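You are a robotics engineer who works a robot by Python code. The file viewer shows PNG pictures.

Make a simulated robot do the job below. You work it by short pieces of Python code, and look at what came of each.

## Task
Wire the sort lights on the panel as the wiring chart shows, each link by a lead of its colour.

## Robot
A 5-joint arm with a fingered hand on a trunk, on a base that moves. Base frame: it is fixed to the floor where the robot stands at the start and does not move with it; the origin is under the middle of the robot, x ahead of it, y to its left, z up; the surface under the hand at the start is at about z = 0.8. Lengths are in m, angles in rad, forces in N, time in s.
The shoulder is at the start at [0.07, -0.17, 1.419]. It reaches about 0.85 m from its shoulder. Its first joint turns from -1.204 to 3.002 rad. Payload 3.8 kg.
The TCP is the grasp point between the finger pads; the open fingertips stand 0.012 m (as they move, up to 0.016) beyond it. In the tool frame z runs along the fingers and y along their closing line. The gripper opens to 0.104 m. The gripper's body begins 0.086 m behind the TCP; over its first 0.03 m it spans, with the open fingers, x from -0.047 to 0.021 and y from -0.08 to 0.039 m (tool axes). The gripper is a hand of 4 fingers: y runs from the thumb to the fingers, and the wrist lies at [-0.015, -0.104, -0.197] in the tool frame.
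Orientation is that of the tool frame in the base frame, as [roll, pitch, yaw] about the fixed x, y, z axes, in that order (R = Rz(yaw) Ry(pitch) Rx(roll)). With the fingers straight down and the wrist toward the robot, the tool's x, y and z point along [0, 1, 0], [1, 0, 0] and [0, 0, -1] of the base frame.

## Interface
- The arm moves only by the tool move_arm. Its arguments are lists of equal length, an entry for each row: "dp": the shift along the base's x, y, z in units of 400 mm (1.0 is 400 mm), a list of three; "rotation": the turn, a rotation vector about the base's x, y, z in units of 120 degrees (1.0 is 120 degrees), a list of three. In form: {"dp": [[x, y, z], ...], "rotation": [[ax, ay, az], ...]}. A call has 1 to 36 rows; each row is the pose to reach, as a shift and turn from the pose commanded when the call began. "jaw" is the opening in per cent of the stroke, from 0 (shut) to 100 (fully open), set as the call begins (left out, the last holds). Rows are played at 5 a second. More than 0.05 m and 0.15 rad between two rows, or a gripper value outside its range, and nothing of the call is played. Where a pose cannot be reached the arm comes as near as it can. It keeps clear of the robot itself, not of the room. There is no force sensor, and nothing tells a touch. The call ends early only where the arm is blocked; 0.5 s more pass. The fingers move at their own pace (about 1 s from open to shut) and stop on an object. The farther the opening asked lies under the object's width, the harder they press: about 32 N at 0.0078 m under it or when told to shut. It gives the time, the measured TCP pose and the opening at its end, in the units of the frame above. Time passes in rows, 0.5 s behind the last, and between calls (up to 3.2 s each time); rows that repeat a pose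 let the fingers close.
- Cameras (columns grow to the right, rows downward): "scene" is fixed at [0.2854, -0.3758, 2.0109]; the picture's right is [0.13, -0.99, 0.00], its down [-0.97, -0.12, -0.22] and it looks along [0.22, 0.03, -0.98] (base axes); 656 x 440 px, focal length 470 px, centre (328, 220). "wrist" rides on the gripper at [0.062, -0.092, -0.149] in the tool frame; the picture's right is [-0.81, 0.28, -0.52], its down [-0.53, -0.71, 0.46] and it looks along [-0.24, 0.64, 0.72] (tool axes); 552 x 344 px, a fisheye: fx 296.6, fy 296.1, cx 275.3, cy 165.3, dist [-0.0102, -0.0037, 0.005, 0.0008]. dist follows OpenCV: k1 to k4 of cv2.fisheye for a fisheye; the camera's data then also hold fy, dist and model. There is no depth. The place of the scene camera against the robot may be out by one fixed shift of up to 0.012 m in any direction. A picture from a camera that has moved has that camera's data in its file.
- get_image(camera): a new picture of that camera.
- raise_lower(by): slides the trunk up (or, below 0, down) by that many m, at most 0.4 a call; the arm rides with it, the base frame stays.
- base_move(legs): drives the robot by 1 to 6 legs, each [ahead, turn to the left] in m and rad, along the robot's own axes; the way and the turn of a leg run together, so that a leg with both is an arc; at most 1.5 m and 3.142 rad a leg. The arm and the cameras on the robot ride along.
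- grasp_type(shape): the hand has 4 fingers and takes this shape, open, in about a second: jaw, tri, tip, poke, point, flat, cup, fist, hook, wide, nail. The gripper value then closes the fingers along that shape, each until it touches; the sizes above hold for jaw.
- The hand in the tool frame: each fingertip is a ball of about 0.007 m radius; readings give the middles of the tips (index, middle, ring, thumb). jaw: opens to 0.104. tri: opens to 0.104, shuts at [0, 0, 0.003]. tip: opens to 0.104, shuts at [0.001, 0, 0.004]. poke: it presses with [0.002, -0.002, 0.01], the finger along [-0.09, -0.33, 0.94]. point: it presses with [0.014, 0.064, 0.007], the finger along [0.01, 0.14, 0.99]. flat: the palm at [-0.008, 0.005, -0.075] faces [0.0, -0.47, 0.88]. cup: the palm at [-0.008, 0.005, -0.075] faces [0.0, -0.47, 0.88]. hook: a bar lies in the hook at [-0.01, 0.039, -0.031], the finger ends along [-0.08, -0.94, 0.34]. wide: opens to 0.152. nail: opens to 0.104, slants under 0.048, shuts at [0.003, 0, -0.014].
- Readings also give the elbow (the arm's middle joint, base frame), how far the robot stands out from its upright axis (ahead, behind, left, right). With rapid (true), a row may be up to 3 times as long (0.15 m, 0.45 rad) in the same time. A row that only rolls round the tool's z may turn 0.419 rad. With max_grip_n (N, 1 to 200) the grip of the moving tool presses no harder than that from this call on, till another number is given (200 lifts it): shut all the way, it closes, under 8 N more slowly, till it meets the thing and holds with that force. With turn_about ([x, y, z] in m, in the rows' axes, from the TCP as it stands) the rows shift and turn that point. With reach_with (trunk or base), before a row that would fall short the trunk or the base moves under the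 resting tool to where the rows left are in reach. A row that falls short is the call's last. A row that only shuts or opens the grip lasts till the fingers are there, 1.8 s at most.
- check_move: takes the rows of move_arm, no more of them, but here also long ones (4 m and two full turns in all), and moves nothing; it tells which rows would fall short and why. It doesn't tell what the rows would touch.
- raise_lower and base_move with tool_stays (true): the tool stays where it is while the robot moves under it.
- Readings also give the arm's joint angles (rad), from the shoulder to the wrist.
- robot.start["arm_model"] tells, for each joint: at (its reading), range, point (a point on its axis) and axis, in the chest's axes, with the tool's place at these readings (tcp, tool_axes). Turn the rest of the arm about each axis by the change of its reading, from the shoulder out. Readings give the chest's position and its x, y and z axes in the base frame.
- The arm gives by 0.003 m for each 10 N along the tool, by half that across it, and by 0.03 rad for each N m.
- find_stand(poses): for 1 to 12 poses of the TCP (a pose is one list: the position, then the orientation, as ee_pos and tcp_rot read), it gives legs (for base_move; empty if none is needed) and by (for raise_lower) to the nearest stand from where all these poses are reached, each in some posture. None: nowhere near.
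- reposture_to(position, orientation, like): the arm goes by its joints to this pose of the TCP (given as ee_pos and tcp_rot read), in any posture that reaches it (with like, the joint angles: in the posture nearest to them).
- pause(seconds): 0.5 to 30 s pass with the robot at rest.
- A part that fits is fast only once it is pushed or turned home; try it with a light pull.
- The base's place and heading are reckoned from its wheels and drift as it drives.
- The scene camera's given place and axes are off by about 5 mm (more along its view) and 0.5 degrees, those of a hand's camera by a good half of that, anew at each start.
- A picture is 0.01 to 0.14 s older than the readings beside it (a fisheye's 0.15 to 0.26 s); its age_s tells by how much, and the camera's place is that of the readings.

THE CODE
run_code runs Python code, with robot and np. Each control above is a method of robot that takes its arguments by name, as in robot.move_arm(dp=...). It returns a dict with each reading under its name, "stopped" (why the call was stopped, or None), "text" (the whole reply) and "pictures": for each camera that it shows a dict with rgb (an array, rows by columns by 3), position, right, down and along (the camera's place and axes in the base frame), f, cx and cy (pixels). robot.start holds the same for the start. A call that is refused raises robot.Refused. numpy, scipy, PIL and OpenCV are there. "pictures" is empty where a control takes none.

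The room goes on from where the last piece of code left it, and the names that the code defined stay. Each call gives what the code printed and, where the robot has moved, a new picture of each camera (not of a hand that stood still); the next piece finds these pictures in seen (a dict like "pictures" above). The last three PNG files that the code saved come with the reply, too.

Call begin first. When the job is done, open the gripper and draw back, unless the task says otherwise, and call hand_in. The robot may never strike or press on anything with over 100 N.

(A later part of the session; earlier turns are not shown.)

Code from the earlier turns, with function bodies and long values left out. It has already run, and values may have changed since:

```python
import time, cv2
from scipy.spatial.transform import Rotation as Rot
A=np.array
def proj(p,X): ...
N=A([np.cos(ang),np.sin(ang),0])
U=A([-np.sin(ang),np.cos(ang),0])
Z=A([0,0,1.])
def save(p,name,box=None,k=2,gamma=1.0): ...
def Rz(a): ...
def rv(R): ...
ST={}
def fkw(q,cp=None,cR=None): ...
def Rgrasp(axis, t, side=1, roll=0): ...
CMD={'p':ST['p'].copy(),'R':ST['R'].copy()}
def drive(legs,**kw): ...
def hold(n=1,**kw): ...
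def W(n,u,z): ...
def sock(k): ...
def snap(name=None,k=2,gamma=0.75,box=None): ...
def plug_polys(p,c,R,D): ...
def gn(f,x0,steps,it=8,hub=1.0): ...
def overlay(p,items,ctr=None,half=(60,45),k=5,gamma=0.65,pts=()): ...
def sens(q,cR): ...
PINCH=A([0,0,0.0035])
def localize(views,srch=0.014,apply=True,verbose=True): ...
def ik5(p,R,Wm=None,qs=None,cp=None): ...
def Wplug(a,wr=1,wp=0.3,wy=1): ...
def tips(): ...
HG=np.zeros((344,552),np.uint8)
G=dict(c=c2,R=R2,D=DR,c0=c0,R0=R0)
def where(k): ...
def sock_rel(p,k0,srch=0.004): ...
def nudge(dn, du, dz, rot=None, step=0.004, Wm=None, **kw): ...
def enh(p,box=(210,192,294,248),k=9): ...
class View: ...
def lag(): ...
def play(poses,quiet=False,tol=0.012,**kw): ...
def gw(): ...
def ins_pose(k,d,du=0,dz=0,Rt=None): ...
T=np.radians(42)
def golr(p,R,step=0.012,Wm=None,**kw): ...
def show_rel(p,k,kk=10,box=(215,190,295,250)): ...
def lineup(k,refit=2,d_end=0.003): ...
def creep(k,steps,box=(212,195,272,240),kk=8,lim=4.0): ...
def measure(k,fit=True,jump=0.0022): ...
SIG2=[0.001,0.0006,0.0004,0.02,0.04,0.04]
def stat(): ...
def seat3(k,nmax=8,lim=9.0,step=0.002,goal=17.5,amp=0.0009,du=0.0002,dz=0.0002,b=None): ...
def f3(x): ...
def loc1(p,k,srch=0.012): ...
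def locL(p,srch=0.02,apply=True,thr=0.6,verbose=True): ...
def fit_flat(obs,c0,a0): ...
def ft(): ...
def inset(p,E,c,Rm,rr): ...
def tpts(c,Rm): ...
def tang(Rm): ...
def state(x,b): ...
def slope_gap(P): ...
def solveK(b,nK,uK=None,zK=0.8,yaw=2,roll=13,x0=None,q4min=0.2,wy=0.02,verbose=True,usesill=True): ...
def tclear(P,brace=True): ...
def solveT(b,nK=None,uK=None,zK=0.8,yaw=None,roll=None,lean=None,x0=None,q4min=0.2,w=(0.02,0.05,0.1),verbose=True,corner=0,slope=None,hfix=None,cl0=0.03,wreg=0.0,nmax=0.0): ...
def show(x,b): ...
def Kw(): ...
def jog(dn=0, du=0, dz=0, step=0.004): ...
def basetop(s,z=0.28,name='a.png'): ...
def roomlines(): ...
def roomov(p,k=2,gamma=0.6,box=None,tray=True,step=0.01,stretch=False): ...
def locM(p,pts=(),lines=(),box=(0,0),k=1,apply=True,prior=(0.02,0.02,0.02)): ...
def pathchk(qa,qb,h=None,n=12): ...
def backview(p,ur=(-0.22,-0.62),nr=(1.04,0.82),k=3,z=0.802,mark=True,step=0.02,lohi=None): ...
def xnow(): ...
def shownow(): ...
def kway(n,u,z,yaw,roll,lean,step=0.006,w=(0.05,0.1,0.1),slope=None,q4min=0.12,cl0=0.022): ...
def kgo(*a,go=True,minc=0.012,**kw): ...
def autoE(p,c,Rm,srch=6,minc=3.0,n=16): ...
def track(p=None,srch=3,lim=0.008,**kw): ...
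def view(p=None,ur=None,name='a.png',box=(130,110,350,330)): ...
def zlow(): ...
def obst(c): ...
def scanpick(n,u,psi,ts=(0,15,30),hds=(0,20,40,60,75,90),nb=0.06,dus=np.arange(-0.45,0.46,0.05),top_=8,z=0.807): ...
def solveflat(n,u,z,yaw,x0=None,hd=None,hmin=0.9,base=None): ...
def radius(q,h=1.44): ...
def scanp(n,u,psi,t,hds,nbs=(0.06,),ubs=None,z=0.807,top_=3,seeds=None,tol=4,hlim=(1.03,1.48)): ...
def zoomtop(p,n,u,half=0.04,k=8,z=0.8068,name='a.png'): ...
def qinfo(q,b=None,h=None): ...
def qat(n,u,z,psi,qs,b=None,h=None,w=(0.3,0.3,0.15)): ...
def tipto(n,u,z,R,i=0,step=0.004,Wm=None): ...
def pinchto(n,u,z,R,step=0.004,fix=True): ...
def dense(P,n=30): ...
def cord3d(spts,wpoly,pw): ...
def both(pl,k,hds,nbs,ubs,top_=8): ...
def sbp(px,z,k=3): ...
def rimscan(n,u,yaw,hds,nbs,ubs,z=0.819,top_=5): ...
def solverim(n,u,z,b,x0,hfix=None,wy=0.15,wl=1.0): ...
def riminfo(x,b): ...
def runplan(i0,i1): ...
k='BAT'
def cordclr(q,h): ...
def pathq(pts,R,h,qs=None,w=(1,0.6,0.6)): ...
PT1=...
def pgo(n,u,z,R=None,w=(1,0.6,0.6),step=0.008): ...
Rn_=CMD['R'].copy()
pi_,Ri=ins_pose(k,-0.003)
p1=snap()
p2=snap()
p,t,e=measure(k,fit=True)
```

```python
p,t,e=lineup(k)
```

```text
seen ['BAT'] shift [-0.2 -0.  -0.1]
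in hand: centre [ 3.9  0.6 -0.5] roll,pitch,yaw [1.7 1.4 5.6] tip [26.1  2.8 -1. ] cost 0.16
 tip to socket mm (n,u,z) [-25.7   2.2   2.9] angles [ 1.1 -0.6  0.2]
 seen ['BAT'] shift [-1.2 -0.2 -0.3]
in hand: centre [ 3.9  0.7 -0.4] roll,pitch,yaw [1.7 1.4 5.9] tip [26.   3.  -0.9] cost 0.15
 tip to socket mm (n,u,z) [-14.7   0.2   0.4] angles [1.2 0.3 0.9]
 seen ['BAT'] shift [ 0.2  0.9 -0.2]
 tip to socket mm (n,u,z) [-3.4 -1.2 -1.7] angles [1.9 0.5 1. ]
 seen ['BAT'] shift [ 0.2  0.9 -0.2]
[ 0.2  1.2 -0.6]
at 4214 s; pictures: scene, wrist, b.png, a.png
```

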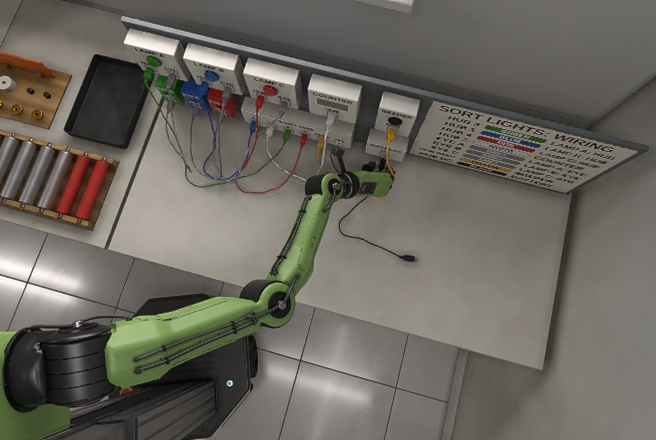

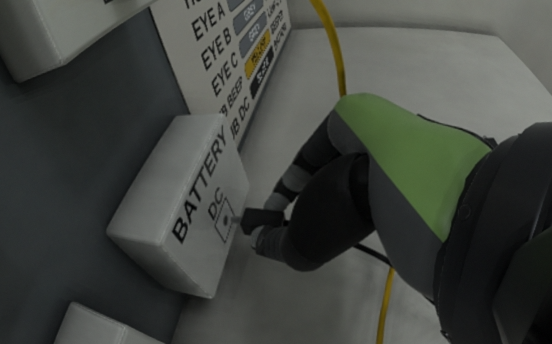

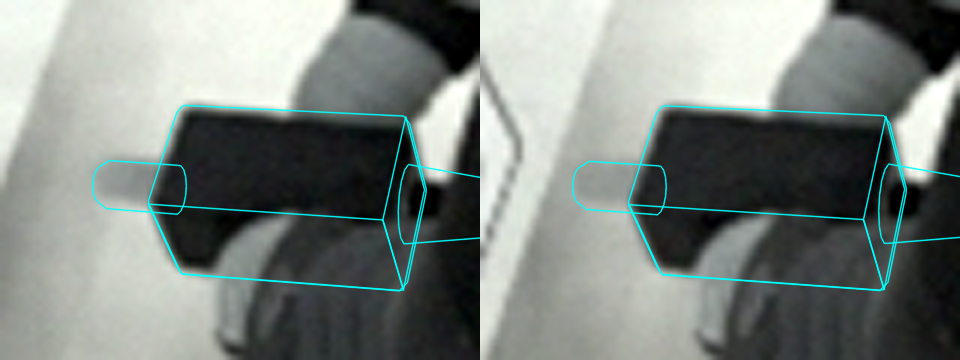

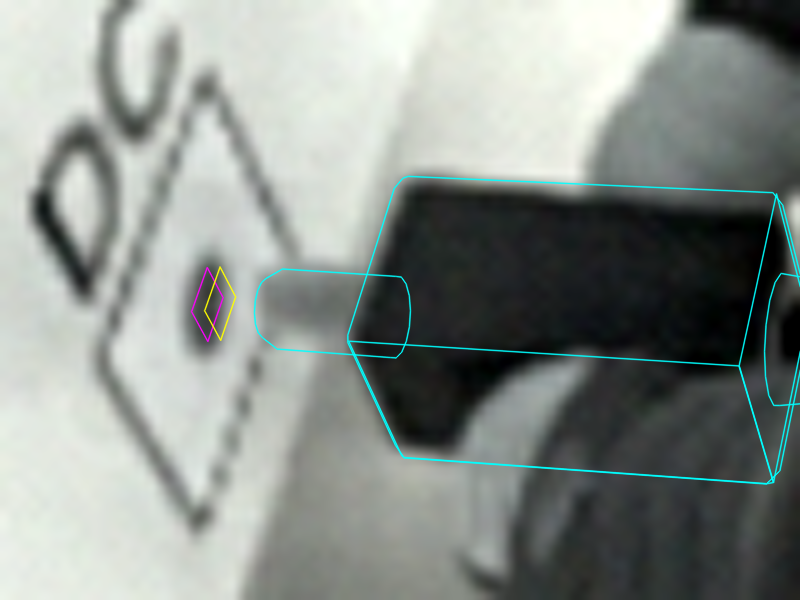

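```python
p=creep(k,[(0.001,0.0005,0.0007),0.002,0.002,0.002,0.002])
```

```text
[0.3 1.6 0.6] (array([-2.1,  0.6, -0. ]), array([2.1, 0.5, 1. ])) 0.0105
[-0.2 -0.5  0.6] (array([-0.5, -1.5, -0. ]), array([2.2, 0.5, 1.1])) 0.0098
[0.3 1.  1.7] (array([ 1.9, -0. ,  1.1]), array([2.2, 0.7, 1.1])) 0.0092
[-0.6  1.2  0.3] (array([ 3. ,  0.2, -0.3]), array([2.3, 0.7, 1.2])) 0.0077
[-2.1 -0.9  0.9] (array([ 3.6, -2. ,  0.3]), array([2.5, 0.7, 1.1])) 0.0075
at 4219 s; pictures: scene, wrist, a.png
```

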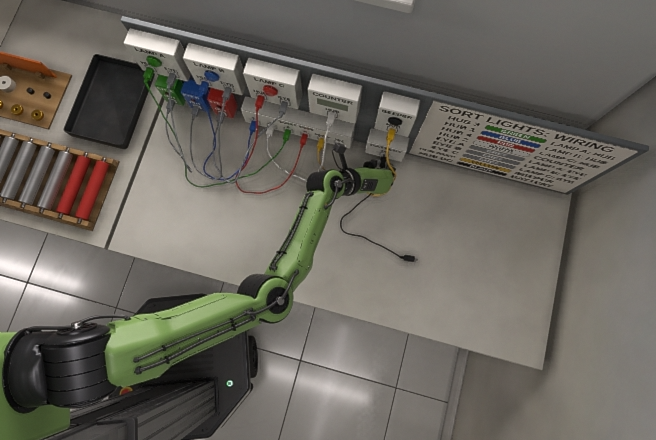

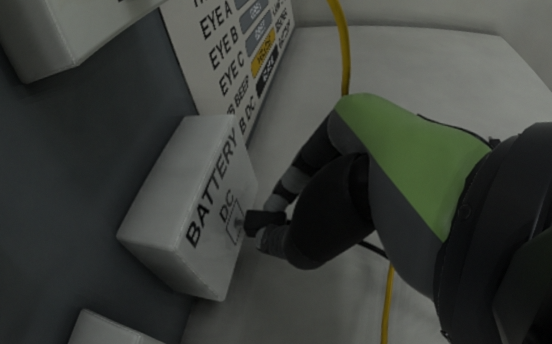

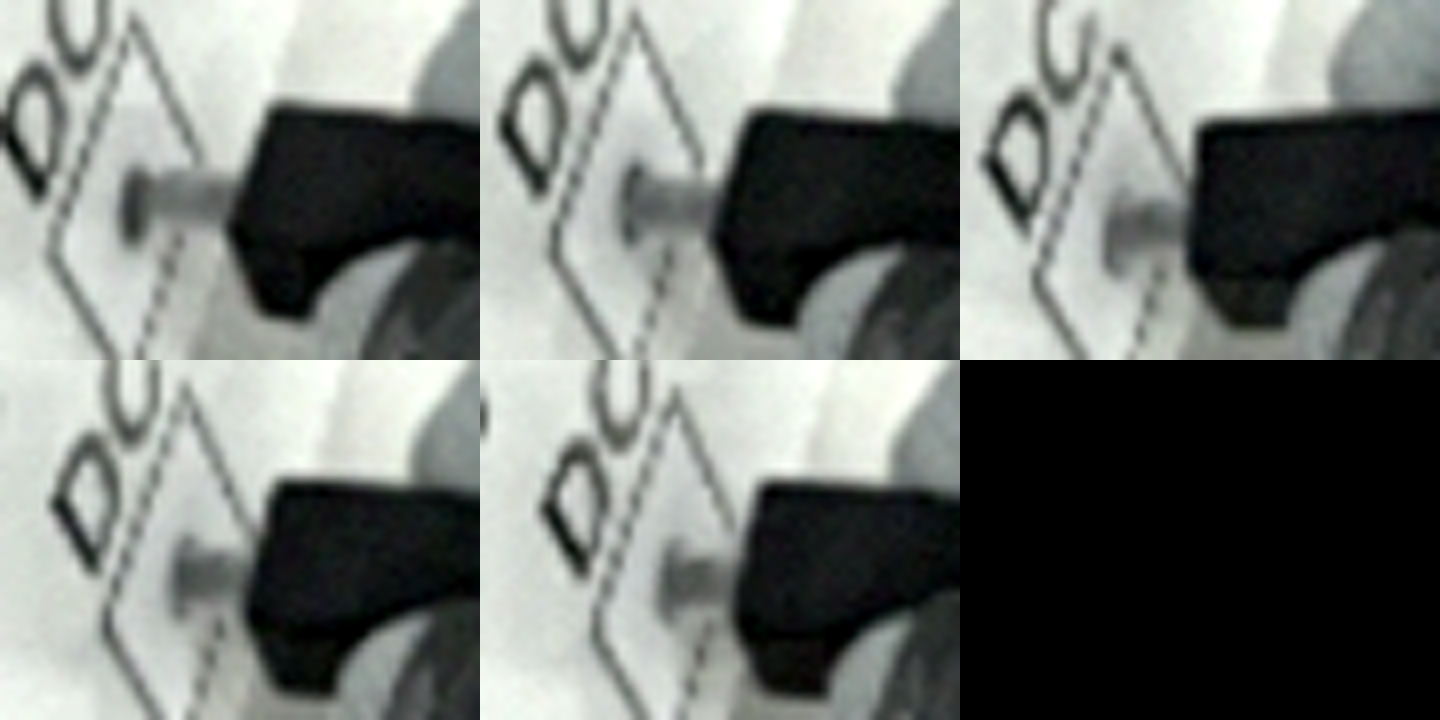

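```python
p=seat3(k,nmax=4,goal=12.5,b=0.3,lim=8.0); print(ST['r']['fingertips'][0],ST['r']['fingertips'][3])
```

```text
[-3.1 -0.8  0.6] [ 4.5 -1.6  0.1] 0.0079
[-2.8 -1.5  0.7] [ 6.9 -2.2  0.4] 0.0072
[-4.5 -1.1 -0.1] [ 7.1 -1.5 -0.4] 0.0063
[-5.4 -2.4  1.6] [ 8.2 -2.6  1.5] 0.0067
[0.0011, 0.0107, 0.0041] [-0.006, -0.011, 0.0015]
at 4223 s; pictures: scene, wrist, a.png
```

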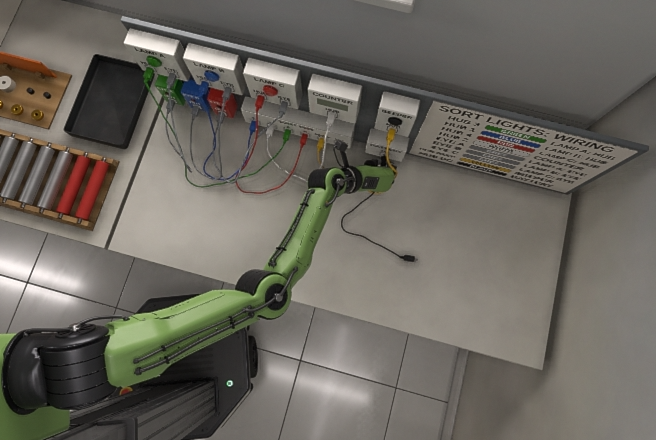

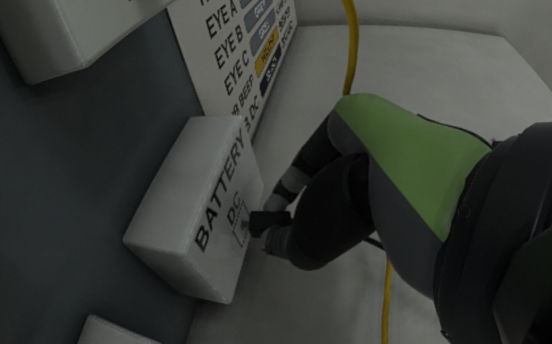

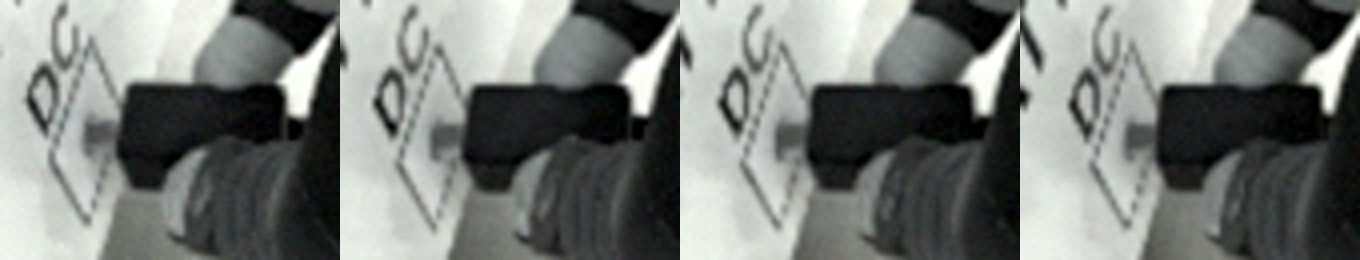

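```python
p_push=snap(); X=sock('BAT')
def fit_at(p,k,gap=0.006,name=None,sig=(0.0006,0.0006,0.15,0.15),X=None):
    X=sock_rel(p,k) if X is None else X; B=np.stack([N,U,Z],1); x=A([gap,0,0,0.0,0.0,0.0]); D=G['D']
    def pose(x):
        R=B@Rot.from_rotvec([x[5],x[3],x[4]]).as_matrix(); return X+x[1]*U+x[2]*Z-R[:,0]*(x[0]+D['L']/2),R
    for rep in range(3):
        c,R=pose(x); ex=HG.copy(); fr=A([X+a*0.014*U+b*0.013*Z for a in(-1,1) for b in(-1,1)]); m=np.zeros_like(ex); cv2.fillConvexPoly(m,np.round(cv2.convexHull(proj(p,fr).astype(np.float32))[:,0]).astype(np.int32),1)
        body=np.zeros_like(ex); cv2.fillConvexPoly(body,np.round([u for l,u in plug_polys(p,c,R,D) if l==1][0]).astype(np.int32),1); body=cv2.dilate(body,np.ones((5,5),np.uint8)); ex[(m>0)&(body==0)]=1
        v=View(p,c,R,D,ex,pad=3); x,cst=gn(lambda x:np.r_[v.res(*pose(x),D,False),np.repeat(x[1:]/A([*sig,0.1]),100)*0.3],x,[4e-4,4e-4,4e-4,0.03,0.03,0.05])
    print(k,'gap',round(x[0]*1e3,1),'off',np.round(x[1:3]*1e3,1),'pitch,yaw,roll',np.round(np.degrees(x[3:]),1),'cost',round(cst,2)); im=overlay(p,[(*pose(x),D)],half=(44,30),k=8); return x,im
x1,im1=fit_at(p_push,k)
nudge(-0.006,0,0); hold(1); p=snap(); print(lag(),ST['r']['fingertips'][0],ST['r']['fingertips'][3],gw()); x2,im2=fit_at(p,k); save(np.vstack([im1,im2]),'a.png',k=1)
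```

```text
no socket seen
BAT gap 5.1 off [-0.6  0.5] pitch,yaw,roll [-2.4  9.2  1.6] cost 0.2
[-1.6 -0.7  1.6] [0.0011, 0.0107, 0.0041] [-0.004, -0.0111, 0.0014] 0.0068
no socket seen
BAT gap 5.8 off [0.1 0. ] pitch,yaw,roll [ 0.2  5.1 -3.5] cost 0.18
at 4224 s; pictures: scene, wrist, a.png
```

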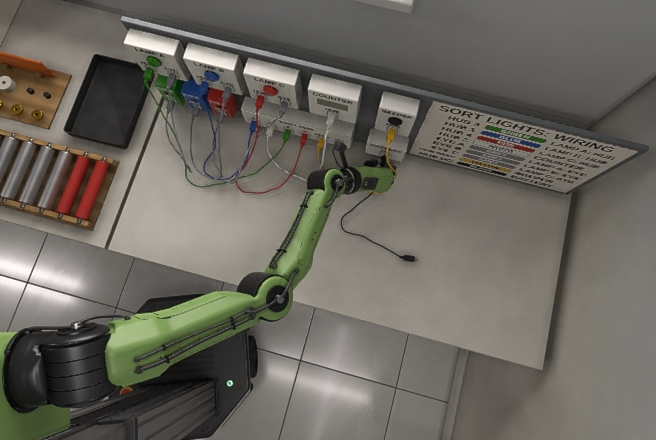

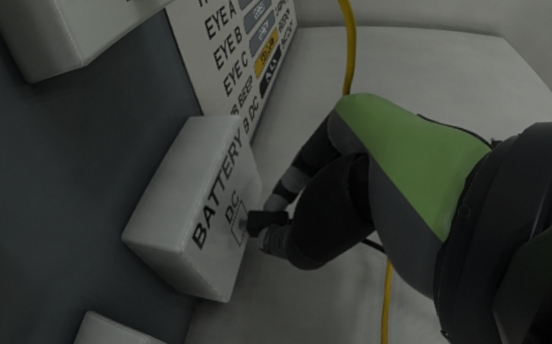

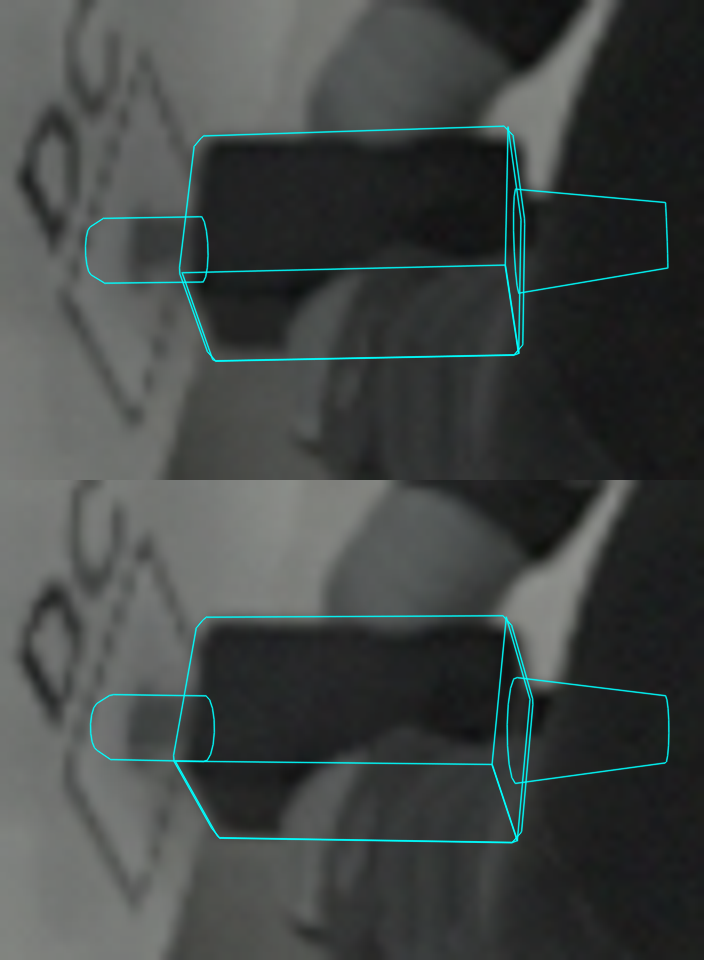

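```python
hold(2,jaw=0,max_grip_n=200); nudge(0,0.0025,0); hold(1); p=snap(); x,im=fit_at(p,k,X=sock(k)); print(lag(),gw()); ims=[im]
for i in range(3):
    nudge(0.002,0.0006,0); hold(1); p=snap(); x,im=fit_at(p,k,gap=x[0],X=sock(k)); print(lag(),gw(),where(k)[0],ST['r']['fingertips'][0],ST['r']['fingertips'][3]); ims.append(im)
    if lag()[0]<-6.5: break
while len(ims)<4: ims.append(ims[-1]*0)
save(np.vstack([np.hstack(ims[:2]),np.hstack(ims[2:])]),'a.png',k=1)
```

```text
BAT gap 6.5 off [ 0.3 -0.1] pitch,yaw,roll [-2.   4.  -9.3] cost 0.12
[-1.6 -1.7  0.9] 0.0078
BAT gap 5.2 off [-0.5  0.4] pitch,yaw,roll [ 0.1  6.5 -1.6] cost 0.12
[-1.9 -2.9  1.8] 0.0076 [7.7 0.  1.7] [0.0006, 0.0141, 0.0048] [-0.0043, -0.0085, 0.0013]
BAT gap 5.4 off [-0.2  0.2] pitch,yaw,roll [ 3.7  6.4 -1.2] cost 0.11
[-3.5 -3.1  1.4] 0.0076 [8.1 0.5 1.4] [0.0006, 0.0141, 0.0048] [-0.0043, -0.0085, 0.0013]
BAT gap 4.5 off [-0.1 -0. ] pitch,yaw,roll [ 2.3  7.1 -3.2] cost 0.12
[-3.4 -3.4  0.5] 0.0072 [10.2  0.6  0.6] [-0.0004, 0.015, 0.0047] [-0.0051, -0.0072, 0.0003]
at 4228 s; pictures: scene, wrist, a.png
```

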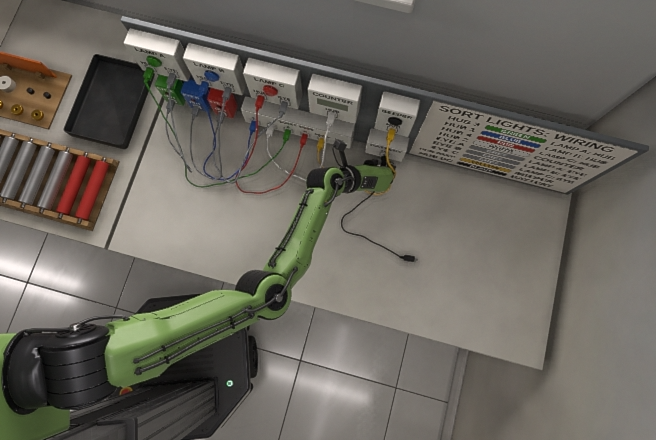

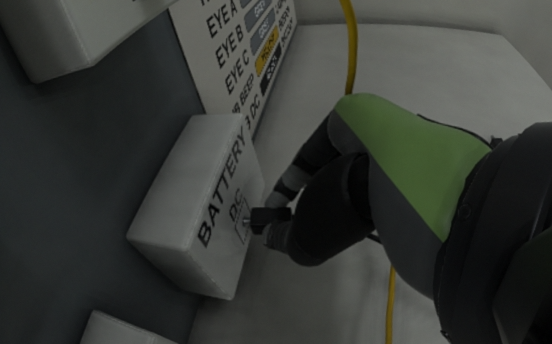

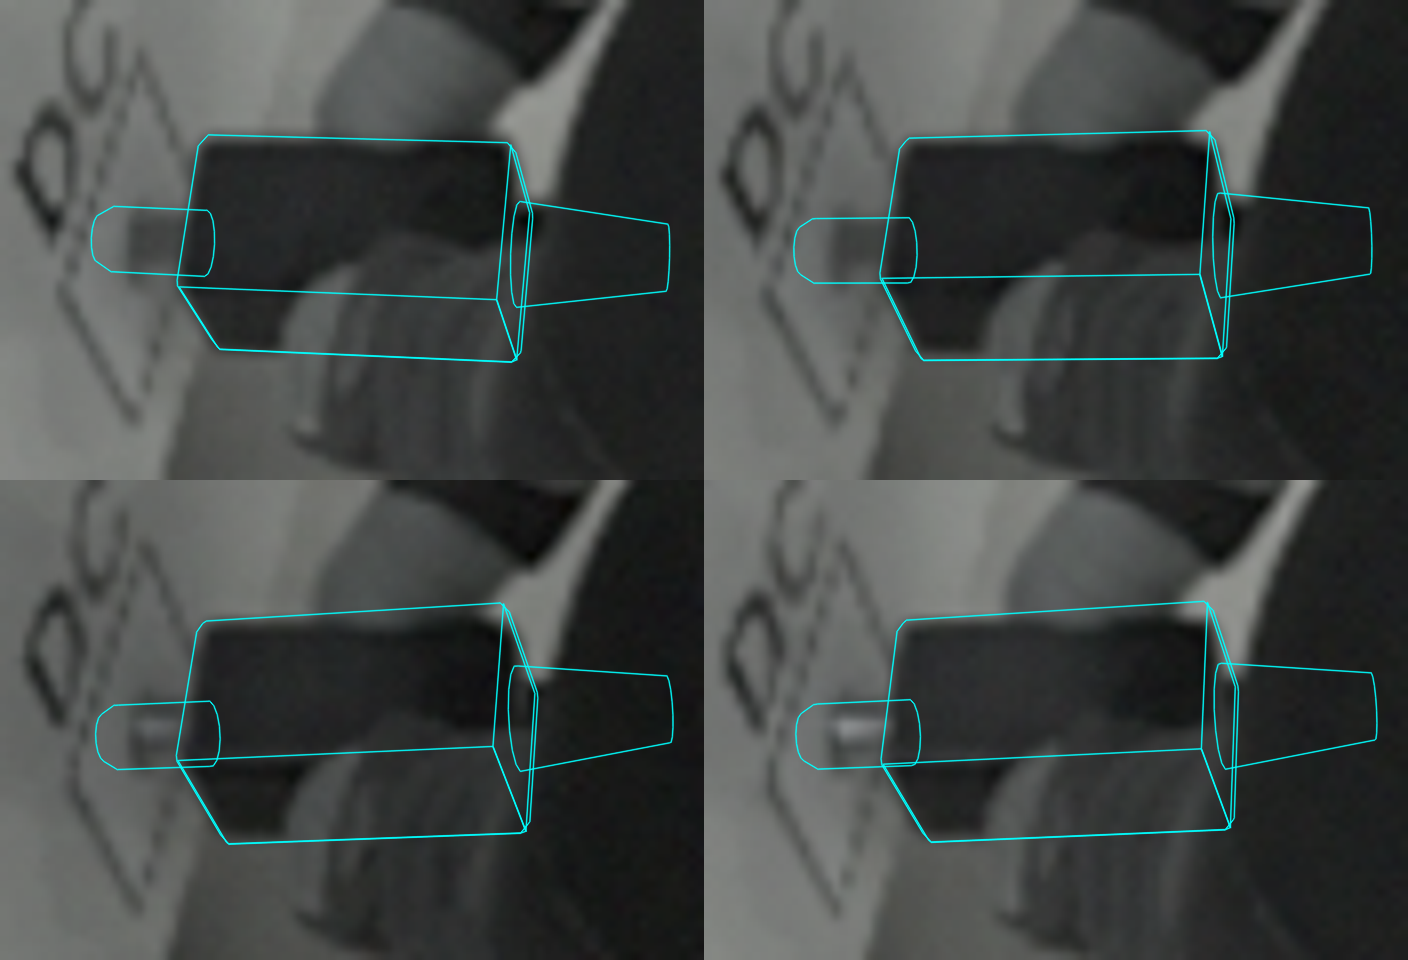

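```python
hold(1,max_grip_n=6); nudge(-0.003,-0.004,0); hold(2); p=snap(); x,im1=fit_at(p,k,X=sock(k)); print(lag(),gw(),ST['r']['fingertips'][0],ST['r']['fingertips'][3])
hold(3,jaw=22); p=snap(); x,im2=fit_at(p,k,gap=x[0],X=sock(k)); print(lag(),gw(),where(k),ST['r']['fingertips'][0],ST['r']['fingertips'][3]); save(np.hstack([im1,im2]),'a.png',k=1)
```

```text
BAT gap 4.8 off [ 0.7 -0.6] pitch,yaw,roll [-0.2  2.  -1.9] cost 0.21
[-1.3  1.5  0.4] 0.0106 [0.0014, 0.0133, 0.0045] [-0.004, -0.0123, 0.0028]
BAT gap 5.7 off [-0.  -0.2] pitch,yaw,roll [-4.9  1.5 -1.4] cost 0.16
[ 1.1  0.7 -0.6] 0.024 (array([11.7,  0.9, -0.5]), array([2.9, 0.8, 1.5])) [-0.0001, 0.019, 0.0032] [0.0, -0.02, 0.0033]
at 4231 s; pictures: scene, wrist, a.png
```

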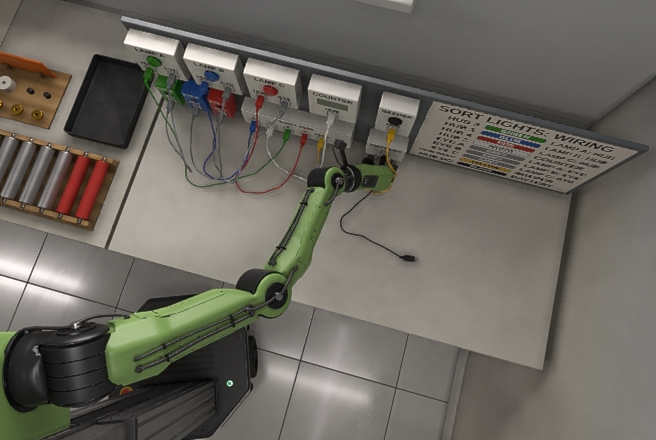

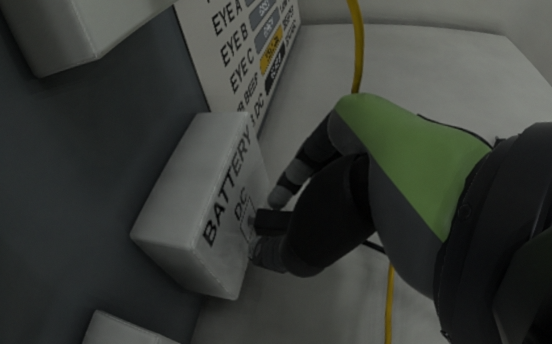

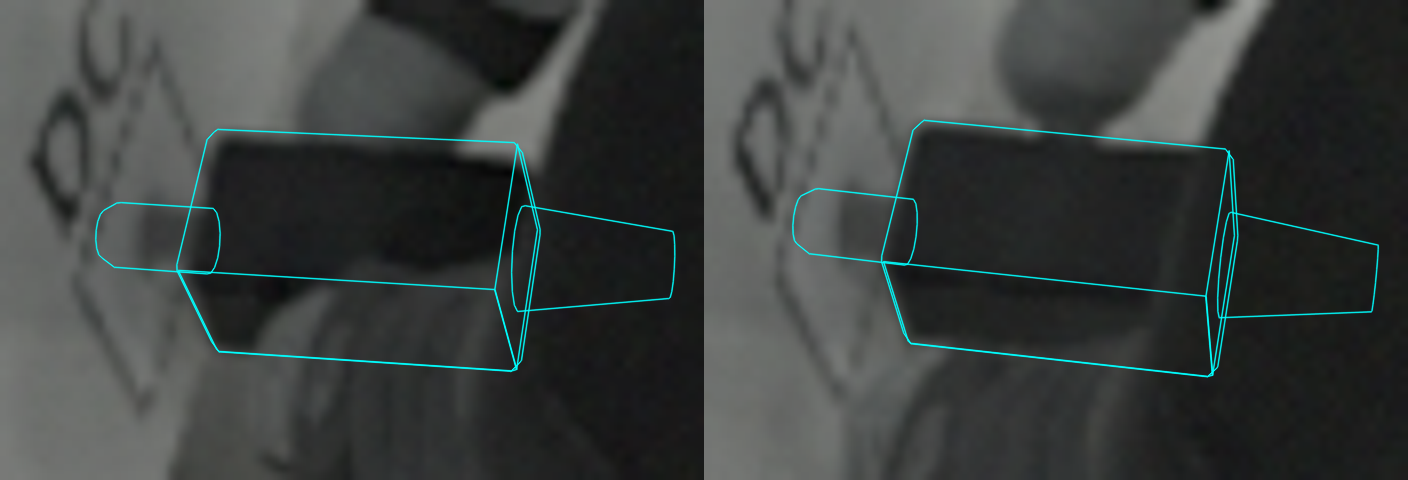

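```python
def freshpinch(k,x,back=0.004,F=200,R=None):
    D=G['D']; Rp=np.stack([N,U,Z],1)@Rot.from_rotvec([0,x[3],x[4]]).as_matrix(); ctr=sock(k)+x[1]*U+x[2]*Z-Rp[:,0]*(x[0]+D['L']/2); R=CMD['R'] if R is None else R
    pg=ctr-back*Rp[:,0]-R@PINCH; off=0.0006*N+0.001*U+0.0004*Z
    golr(pg-off,R,step=0.003,Wm=Wplug(N,1,1,1)); hold(1); p=snap(); print('pinch off',np.round(np.stack([N,U,Z])@(tips()[[0,3]].mean(0)-(ctr-back*Rp[:,0]))*1e3,1))
    hold(3,jaw=0,max_grip_n=6); hold(2,jaw=0,max_grip_n=F); G['c']=CMD['R'].T@(ctr-pg); G['R']=CMD['R'].T@np.stack([N,U,Z],1); print('regripped',gw(),lag(),where(k),ST['r']['fingertips'][0],ST['r']['fingertips'][3])
freshpinch(k,x); p=snap(); x,im=fit_at(p,k,gap=x[0],X=sock(k)); ims=[im]
def wig(dn,du,dz,amp=0.0012):
    Wm=Wplug(N,1,1,1); p1=CMD['p']+dn*N+du*U+dz*Z; R0=CMD['R']; q=ST['q']; P=[]
    for x_ in [p1]+[p1+amp*(np.cos(t_)*U+np.sin(t_)*Z) for t_ in (0,1.57,3.14,4.71,0,1.57,3.14,4.71)]+[p1]: q=ik5(x_,R0,Wm,q); P.append((x_,fkw(q)[1]))
    play(P,tol=0.02)
for i in range(3):
    wig(0.002,0.0004,0.0003); p=snap(); x,im=fit_at(p,k,gap=x[0],X=sock(k)); print(lag(),gw(),where(k)[0],ST['r']['fingertips'][0],ST['r']['fingertips'][3]); ims.append(im)
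    if lag()[0]<-6.5: break
while len(ims)<4: ims.append(ims[-1]*0)
save(np.vstack([np.hstack(ims[:2]),np.hstack(ims[2:])]),'a.png',k=1)
```

```text
pinch off [-1.2  1.7  1.9]
regripped 0.0085 [-0.4  2.4  2. ] (array([ 2.6,  0.9, -0.1]), array([ 0.1, -0.1, -0. ])) [0.0008, 0.011, 0.0042] [0.0008, -0.0125, 0.0017]
BAT gap 5.8 off [ 1.4 -0.3] pitch,yaw,roll [-1.1  1.7  1. ] cost 0.18
BAT gap 5.2 off [ 0.9 -0.3] pitch,yaw,roll [-2.1  2.9 -0.1] cost 0.13
[-0.9  1.4  0.9] 0.0076 [ 4.1  0.2 -0.9] [0.0007, 0.0124, 0.0039] [-0.0012, -0.0102, 0.002]
BAT gap 6.6 off [0.4 0. ] pitch,yaw,roll [-1.7  3.6 -0.1] cost 0.1
[-3.4  0.2  0.8] 0.0077 [ 3.7 -0.5 -0.8] [0.0007, 0.0124, 0.0039] [-0.0017, -0.0103, 0.0023]
BAT gap 5.2 off [ 0.7 -0.4] pitch,yaw,roll [-2.5  4.8  0.2] cost 0.09
[-3.7  1.   1. ] 0.0079 [ 5.3  0.7 -0.2] [0.0005, 0.0131, 0.0041] [-0.0032, -0.0098, 0.0027]
at 4242 s; pictures: scene, wrist, a.png
```

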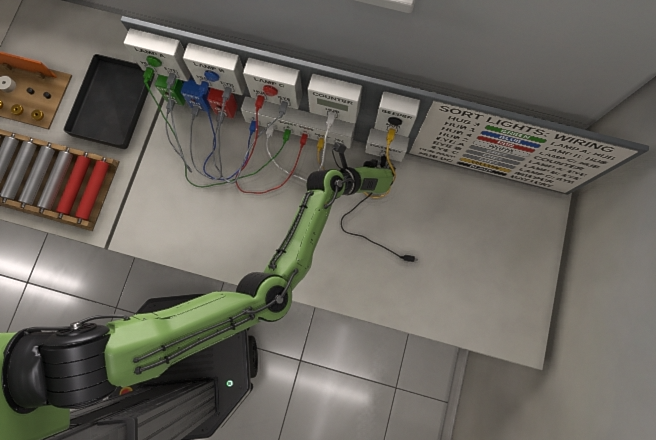

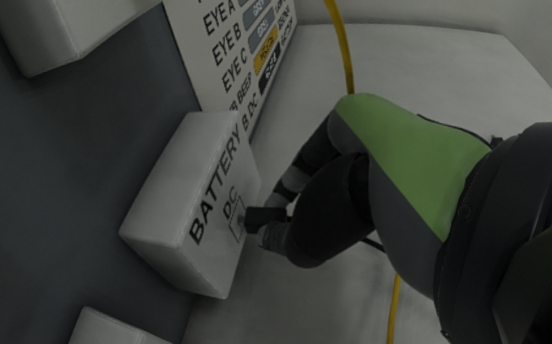

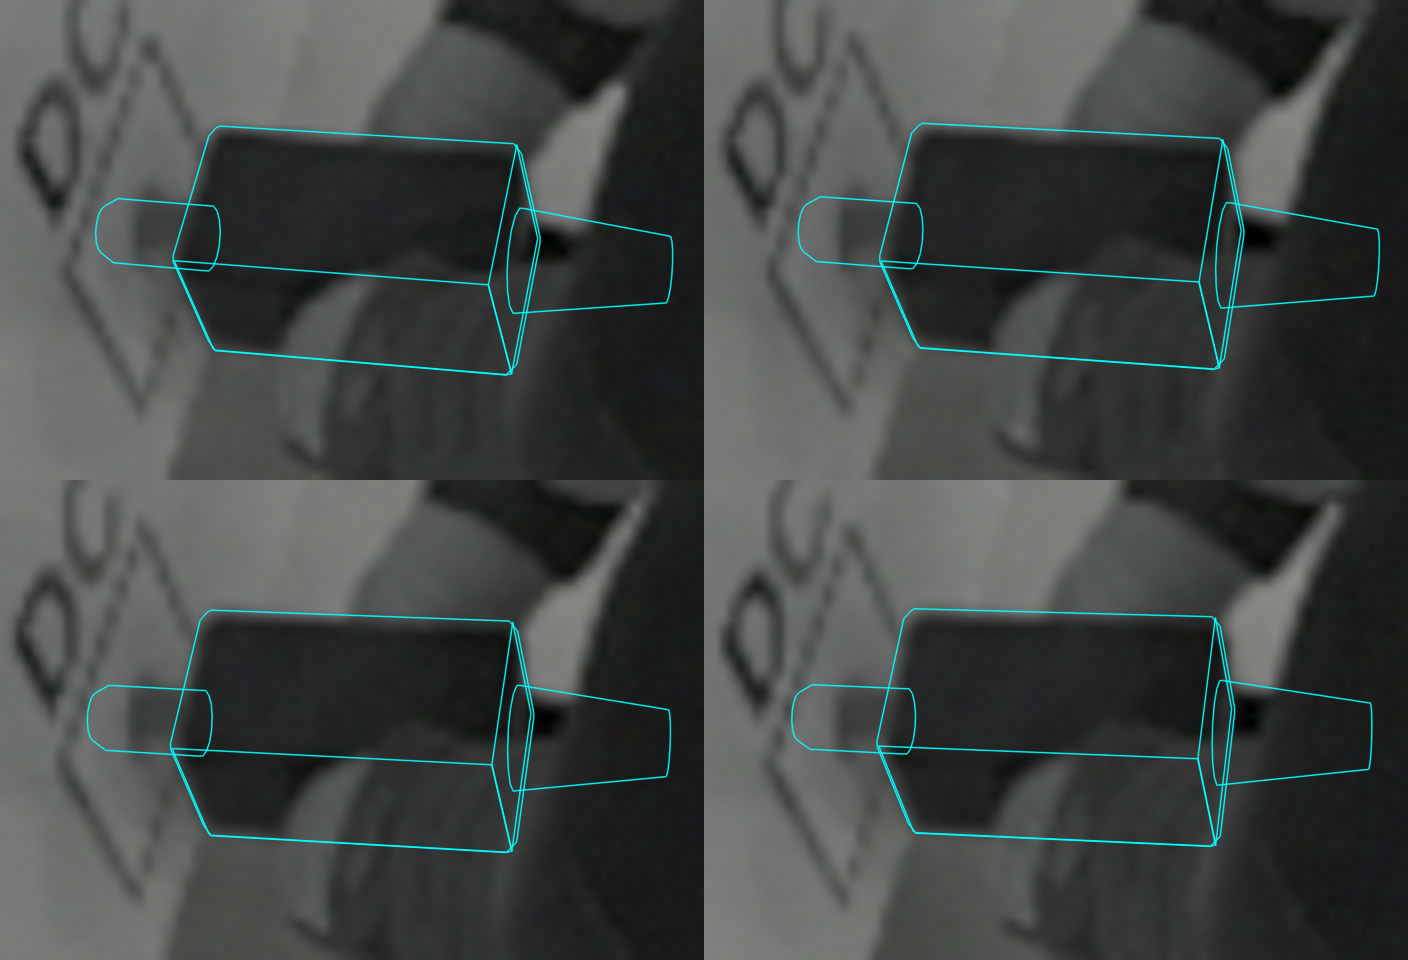

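```python
ims=[]
for i in range(4):
    wig(0.002,0.0006,0.0003); p=snap(); x,im=fit_at(p,k,gap=x[0],X=sock(k)); print(lag(),gw(),where(k)[0],ST['r']['fingertips'][0],ST['r']['fingertips'][3]); ims.append(im)
    if lag()[0]<-8.5 or x[0]<0.001 or gw()<0.004: break
while len(ims)<4: ims.append(ims[-1]*0)
save(np.vstack([np.hstack(ims[:2]),np.hstack(ims[2:])]),'a.png',k=1)
```

```text
BAT gap 5.1 off [ 0.2 -0.3] pitch,yaw,roll [-2.2  6.7  0.6] cost 0.1
[-4.6 -0.3  0.7] 0.0082 [ 6.4 -0.  -0.3] [-0.0001, 0.0142, 0.0031] [-0.0035, -0.009, 0.0013]
BAT gap 4.4 off [ 0.2 -0.1] pitch,yaw,roll [0.3 7.8 0.7] cost 0.11
[-4.7 -0.7  0.8] 0.0077 [8.3 0.1 0. ] [0.0002, 0.0148, 0.0052] [-0.0036, -0.0079, 0.0013]
BAT gap 4.7 off [-0.3  0.3] pitch,yaw,roll [-0.4  9.9 -1.3] cost 0.1
[-5.5 -1.2  1.9] 0.0064 [9.5 0.3 1.4] [0.0002, 0.0148, 0.0052] [-0.0044, -0.0066, -0.0005]
BAT gap 4.7 off [-0.6  0.7] pitch,yaw,roll [ 8.6  9.6 -2. ] cost 0.12
[-5.7 -1.8  2.1] 0.0069 [11.3  0.2  1.8] [0.0006, 0.0163, 0.0053] [-0.0066, -0.0056, -0.0007]
at 4251 s; pictures: scene, wrist, a.png
```

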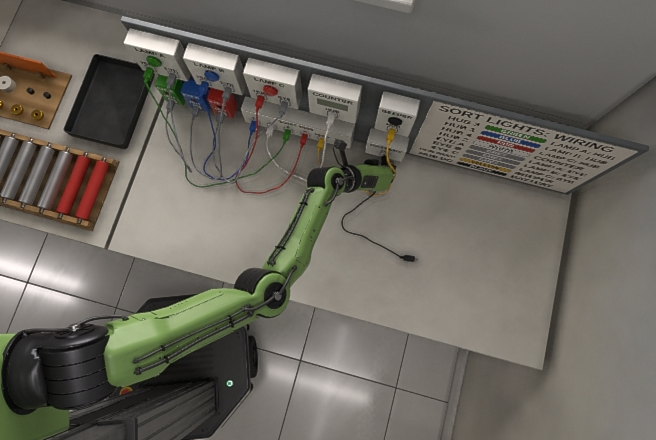

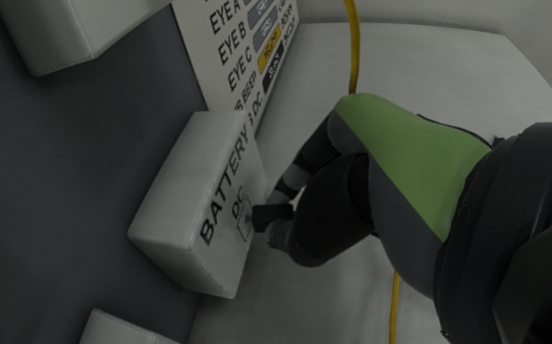

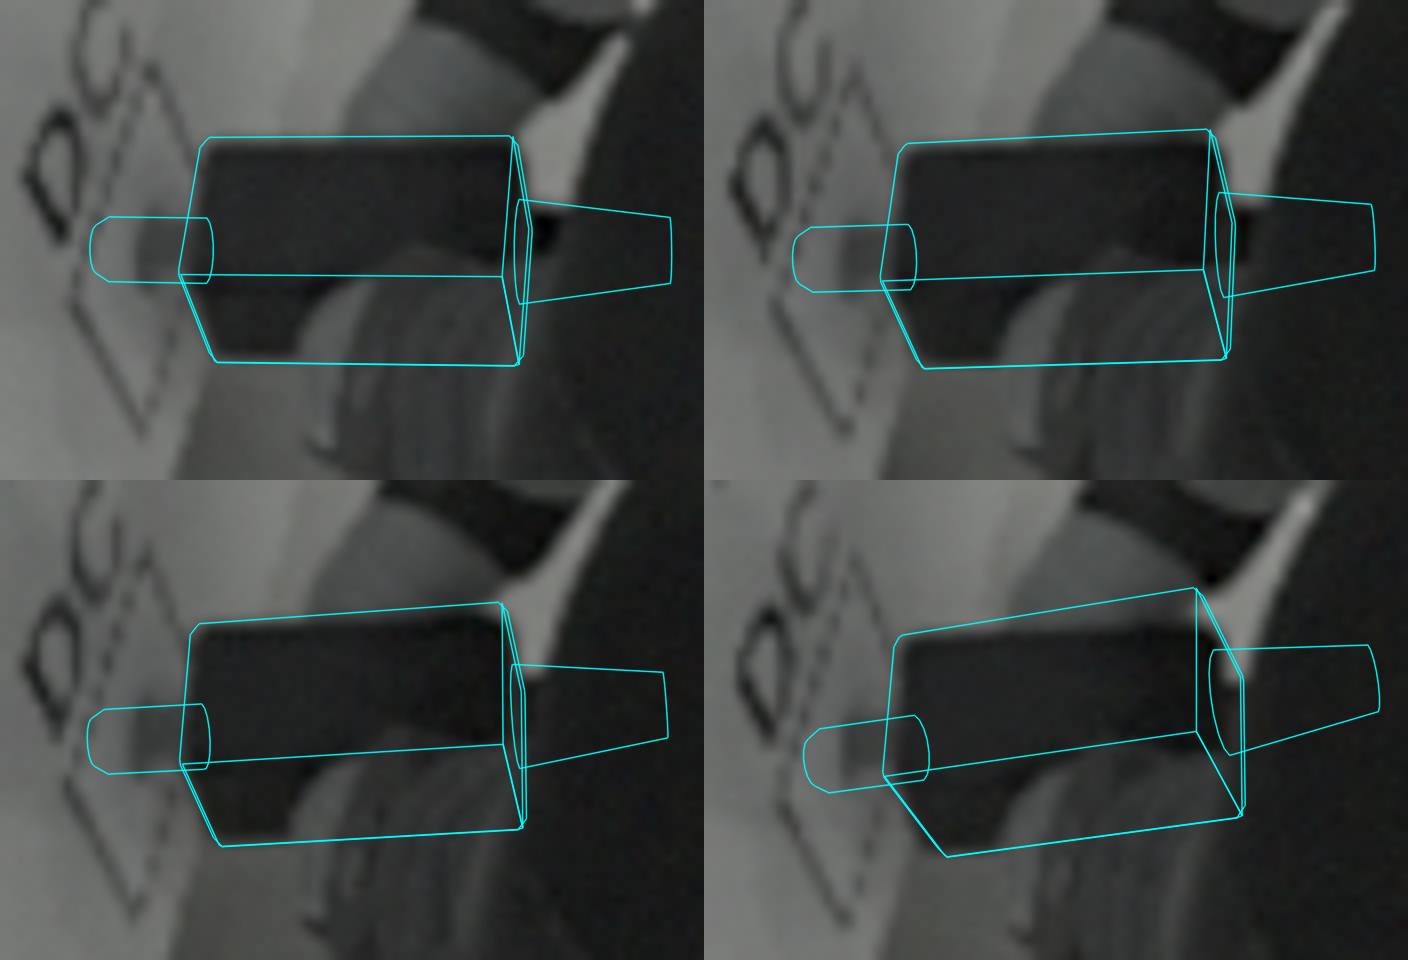

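```python
nudge(-0.005,-0.002,-0.001); hold(1,max_grip_n=6); nudge(-0.002,-0.002,-0.001); hold(1); print(lag(),ST['r']['fingertips'][0],ST['r']['fingertips'][3]); hold(3,jaw=22); p=snap(); x,im=fit_at(p,k,gap=0.005,X=sock(k))
golr(CMD['p']-0.014*N+0.002*Z,CMD['R'],step=0.004,Wm=Wplug(N,1,1,1)); hold(1); p=snap(); x,im2=fit_at(p,k,gap=0.005,X=sock(k)); save(np.hstack([im,im2]),'a.png',k=1); save(enh(p,box=(205,185,305,255),k=10),'b.png',k=1)
sp,sr=sens(ST['q'],ST['cR']); print(np.round(np.stack([N,U,Z])@sr,2),np.round(np.stack([N,U,Z])@sp,2))
for yw in (-4,-8):
    Rt=Rz(np.radians(yw))@CMD['R']; q=ik5(CMD['p'],Rt,Wplug(N,0.15,1,1)); print(yw,np.round(np.degrees(np.stack([N,U,Z])@rv(fkw(q)[1]@CMD['R'].T)),1),np.round(q-ST['q'],2))
print('tool vs nominal',np.round(np.degrees(np.stack([N,U,Z])@rv(CMD['R']@Rgrasp(N,T).T)),1))
```

```text
[-2.3  0.9  0.9] [-0.0004, 0.0124, 0.0045] [-0.0039, -0.0126, 0.0033]
BAT gap 5.2 off [-0.6  0.2] pitch,yaw,roll [-1.7  2.2  0. ] cost 0.1
BAT gap 5.3 off [0.1 0.2] pitch,yaw,roll [-4.8  1.8 -5.7] cost 0.11
[0.85 0.3  0.43] [-1.26 -0.68  1.31]
-4 [ 2.   0.1 -4. ] [ 0.04 -0.01 -0.03 -0.04  0.03]
-8 [ 4.   0.3 -7.9] [ 0.09 -0.03 -0.06 -0.1   0.05]
tool vs nominal [ 0.1 -0.8 -4.8]
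at 4256 s; pictures: scene, wrist, a.png, b.png
```

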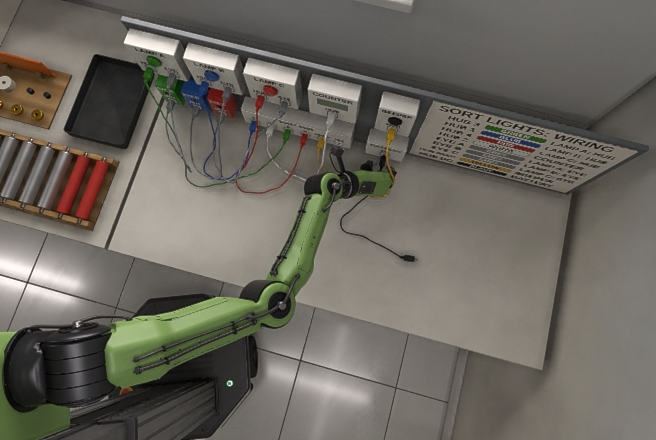

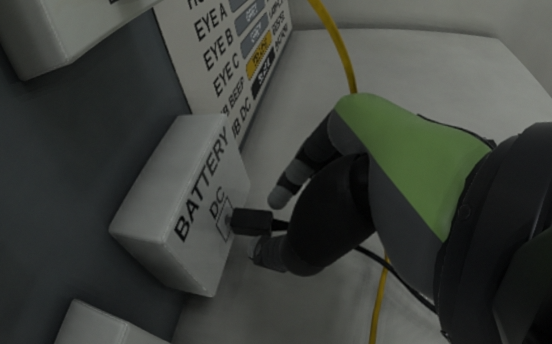

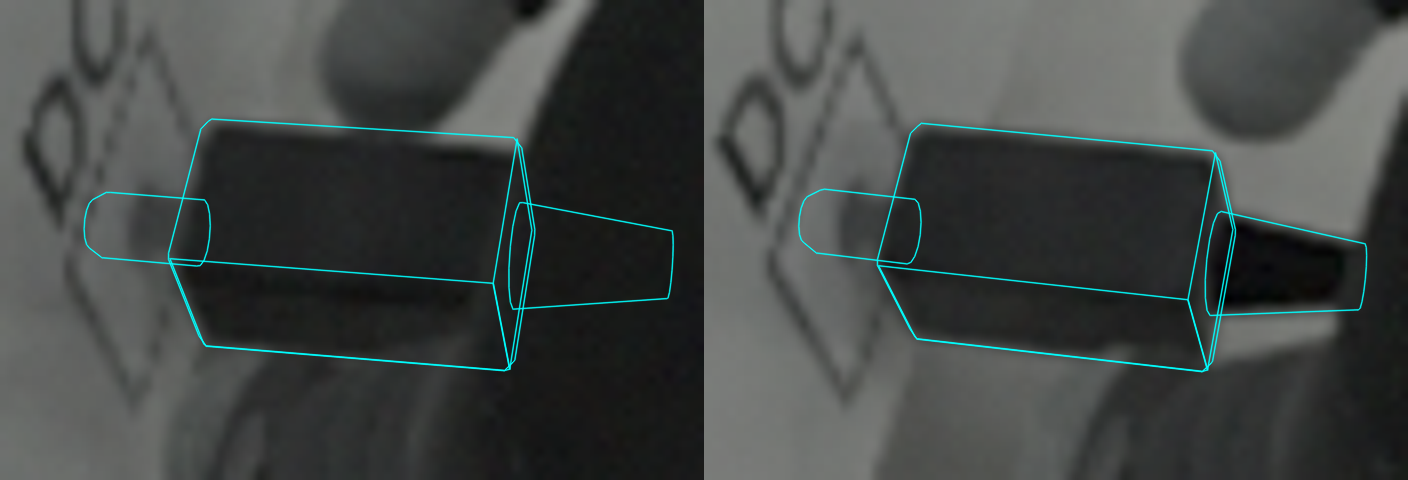

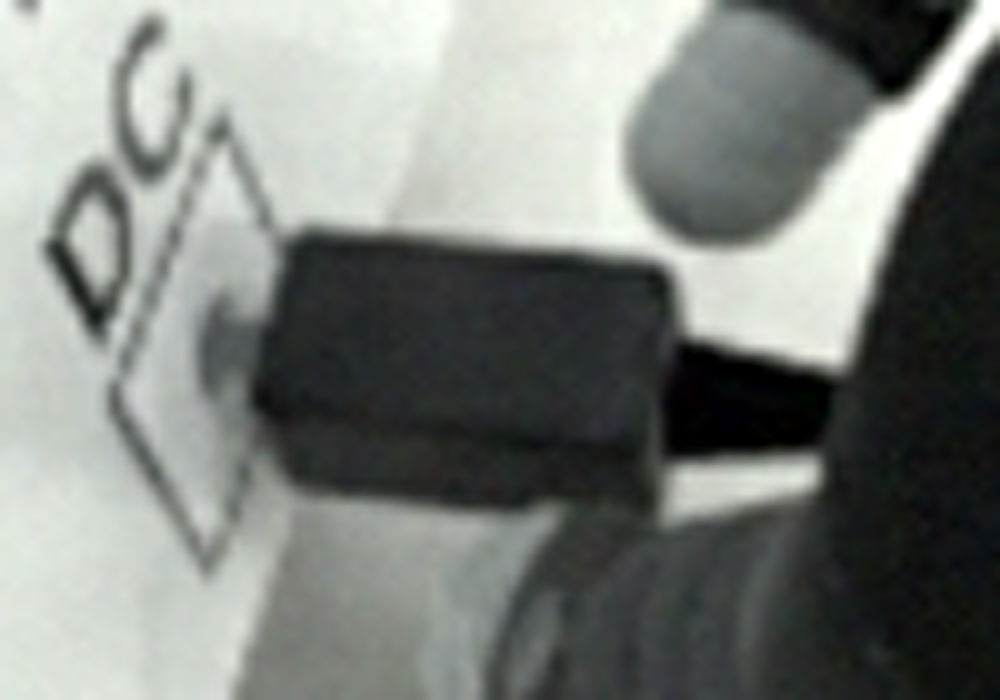

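```python
Wr=Wplug(N,0.15,1,1)
Rt=Rz(np.radians(2))@Rgrasp(N,T); q=ik5(CMD['p']+0.006*N,Rt,Wr); B=fkw(q)[1]; print(np.round(np.degrees(np.stack([N,U,Z])@rv(B@Rgrasp(N,T).T)),1))
golr(CMD['p'],B,step=0.003,Wm=Wr); freshpinch(k,x,back=0.002,R=CMD['R'].copy()); p=snap(); x,im=fit_at(p,k,gap=x[0],X=sock(k)); ims=[im]
def steer(k,x,n=4,dn=0.0015,bias=-2.0,lim=-7.5,gain=1.0):
    ims=[]
    for i in range(n):
        yw=np.clip(np.degrees(x[4])-bias,-4,4); pt=np.clip(np.degrees(x[3])+1,-4,4)
        nudge(dn,0,-np.radians(pt)*0.012,rot=A([0,0,-np.radians(yw)*gain]),Wm=Wr); hold(1); p=snap(); x,im=fit_at(p,k,gap=x[0],X=sock(k)); ims.append(im)
        print('  ',lag(),gw(),where(k),ST['r']['fingertips'][0],ST['r']['fingertips'][3])
        if lag()[0]<lim or x[0]<0.0008 or gw()<0.004: break
    return x,ims
def show4(ims,name='a.png'):
    ims=list(ims[-4:])
    while len(ims)<4: ims.append(ims[-1]*0)
    save(np.vstack([np.hstack(ims[:2]),np.hstack(ims[2:])]),name,k=1)
x,i2=steer(k,x,n=4); show4(ims+i2)
```

```text
[-3.2  0.   2. ]
pinch off [-0.7  0.1  1.2]
regripped 0.0083 [0.4 0.5 2.2] (array([ 3.9, -0.9,  0.5]), array([-0.1, -0. ,  0.2])) [0.001, 0.0124, 0.004] [0.0013, -0.0109, 0.0019]
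BAT gap 4.5 off [-0.3  0.3] pitch,yaw,roll [ 0.8  2.9 -0.6] cost 0.12
BAT gap 5.5 off [-0.3  0.4] pitch,yaw,roll [0.2 3.4 1.5] cost 0.11
   [-1.1 -0.6  2.4] 0.0078 (array([ 3.9, -2.2,  0.3]), array([ 2.2,  0.1, -4. ])) [0.0005, 0.0132, 0.0037] [-0.0008, -0.0096, 0.0024]
BAT gap 5.3 off [-0. -0.] pitch,yaw,roll [-2.2  1.9  2.6] cost 0.12
   [-1.8 -0.8  1.3] 0.0078 (array([ 4.7, -2.5, -1.1]), array([ 4.8,  0.3, -8.2])) [0.0009, 0.0139, 0.0051] [-0.0022, -0.0089, 0.0018]
BAT gap 4.2 off [ 0.6 -0.6] pitch,yaw,roll [-3.2 -0.   0.6] cost 0.15
   [-1.4 -0.6  0.3] 0.0068 (array([ 6.6, -2.3, -1.7]), array([  7.2,   0. , -12. ])) [0.0009, 0.0139, 0.0051] [-0.0022, -0.0079, 0.0013]
BAT gap 4.0 off [-0.5  0.2] pitch,yaw,roll [-5.6  2.2  1. ] cost 0.16
   [-2.3 -1.2  1.6] 0.0071 (array([ 7.2, -2.8,  0.1]), array([  8.6,   0.1, -14. ])) [0.0012, 0.0149, 0.0056] [-0.0042, -0.0072, 0.001]
at 4266 s; pictures: scene, wrist, a.png
```

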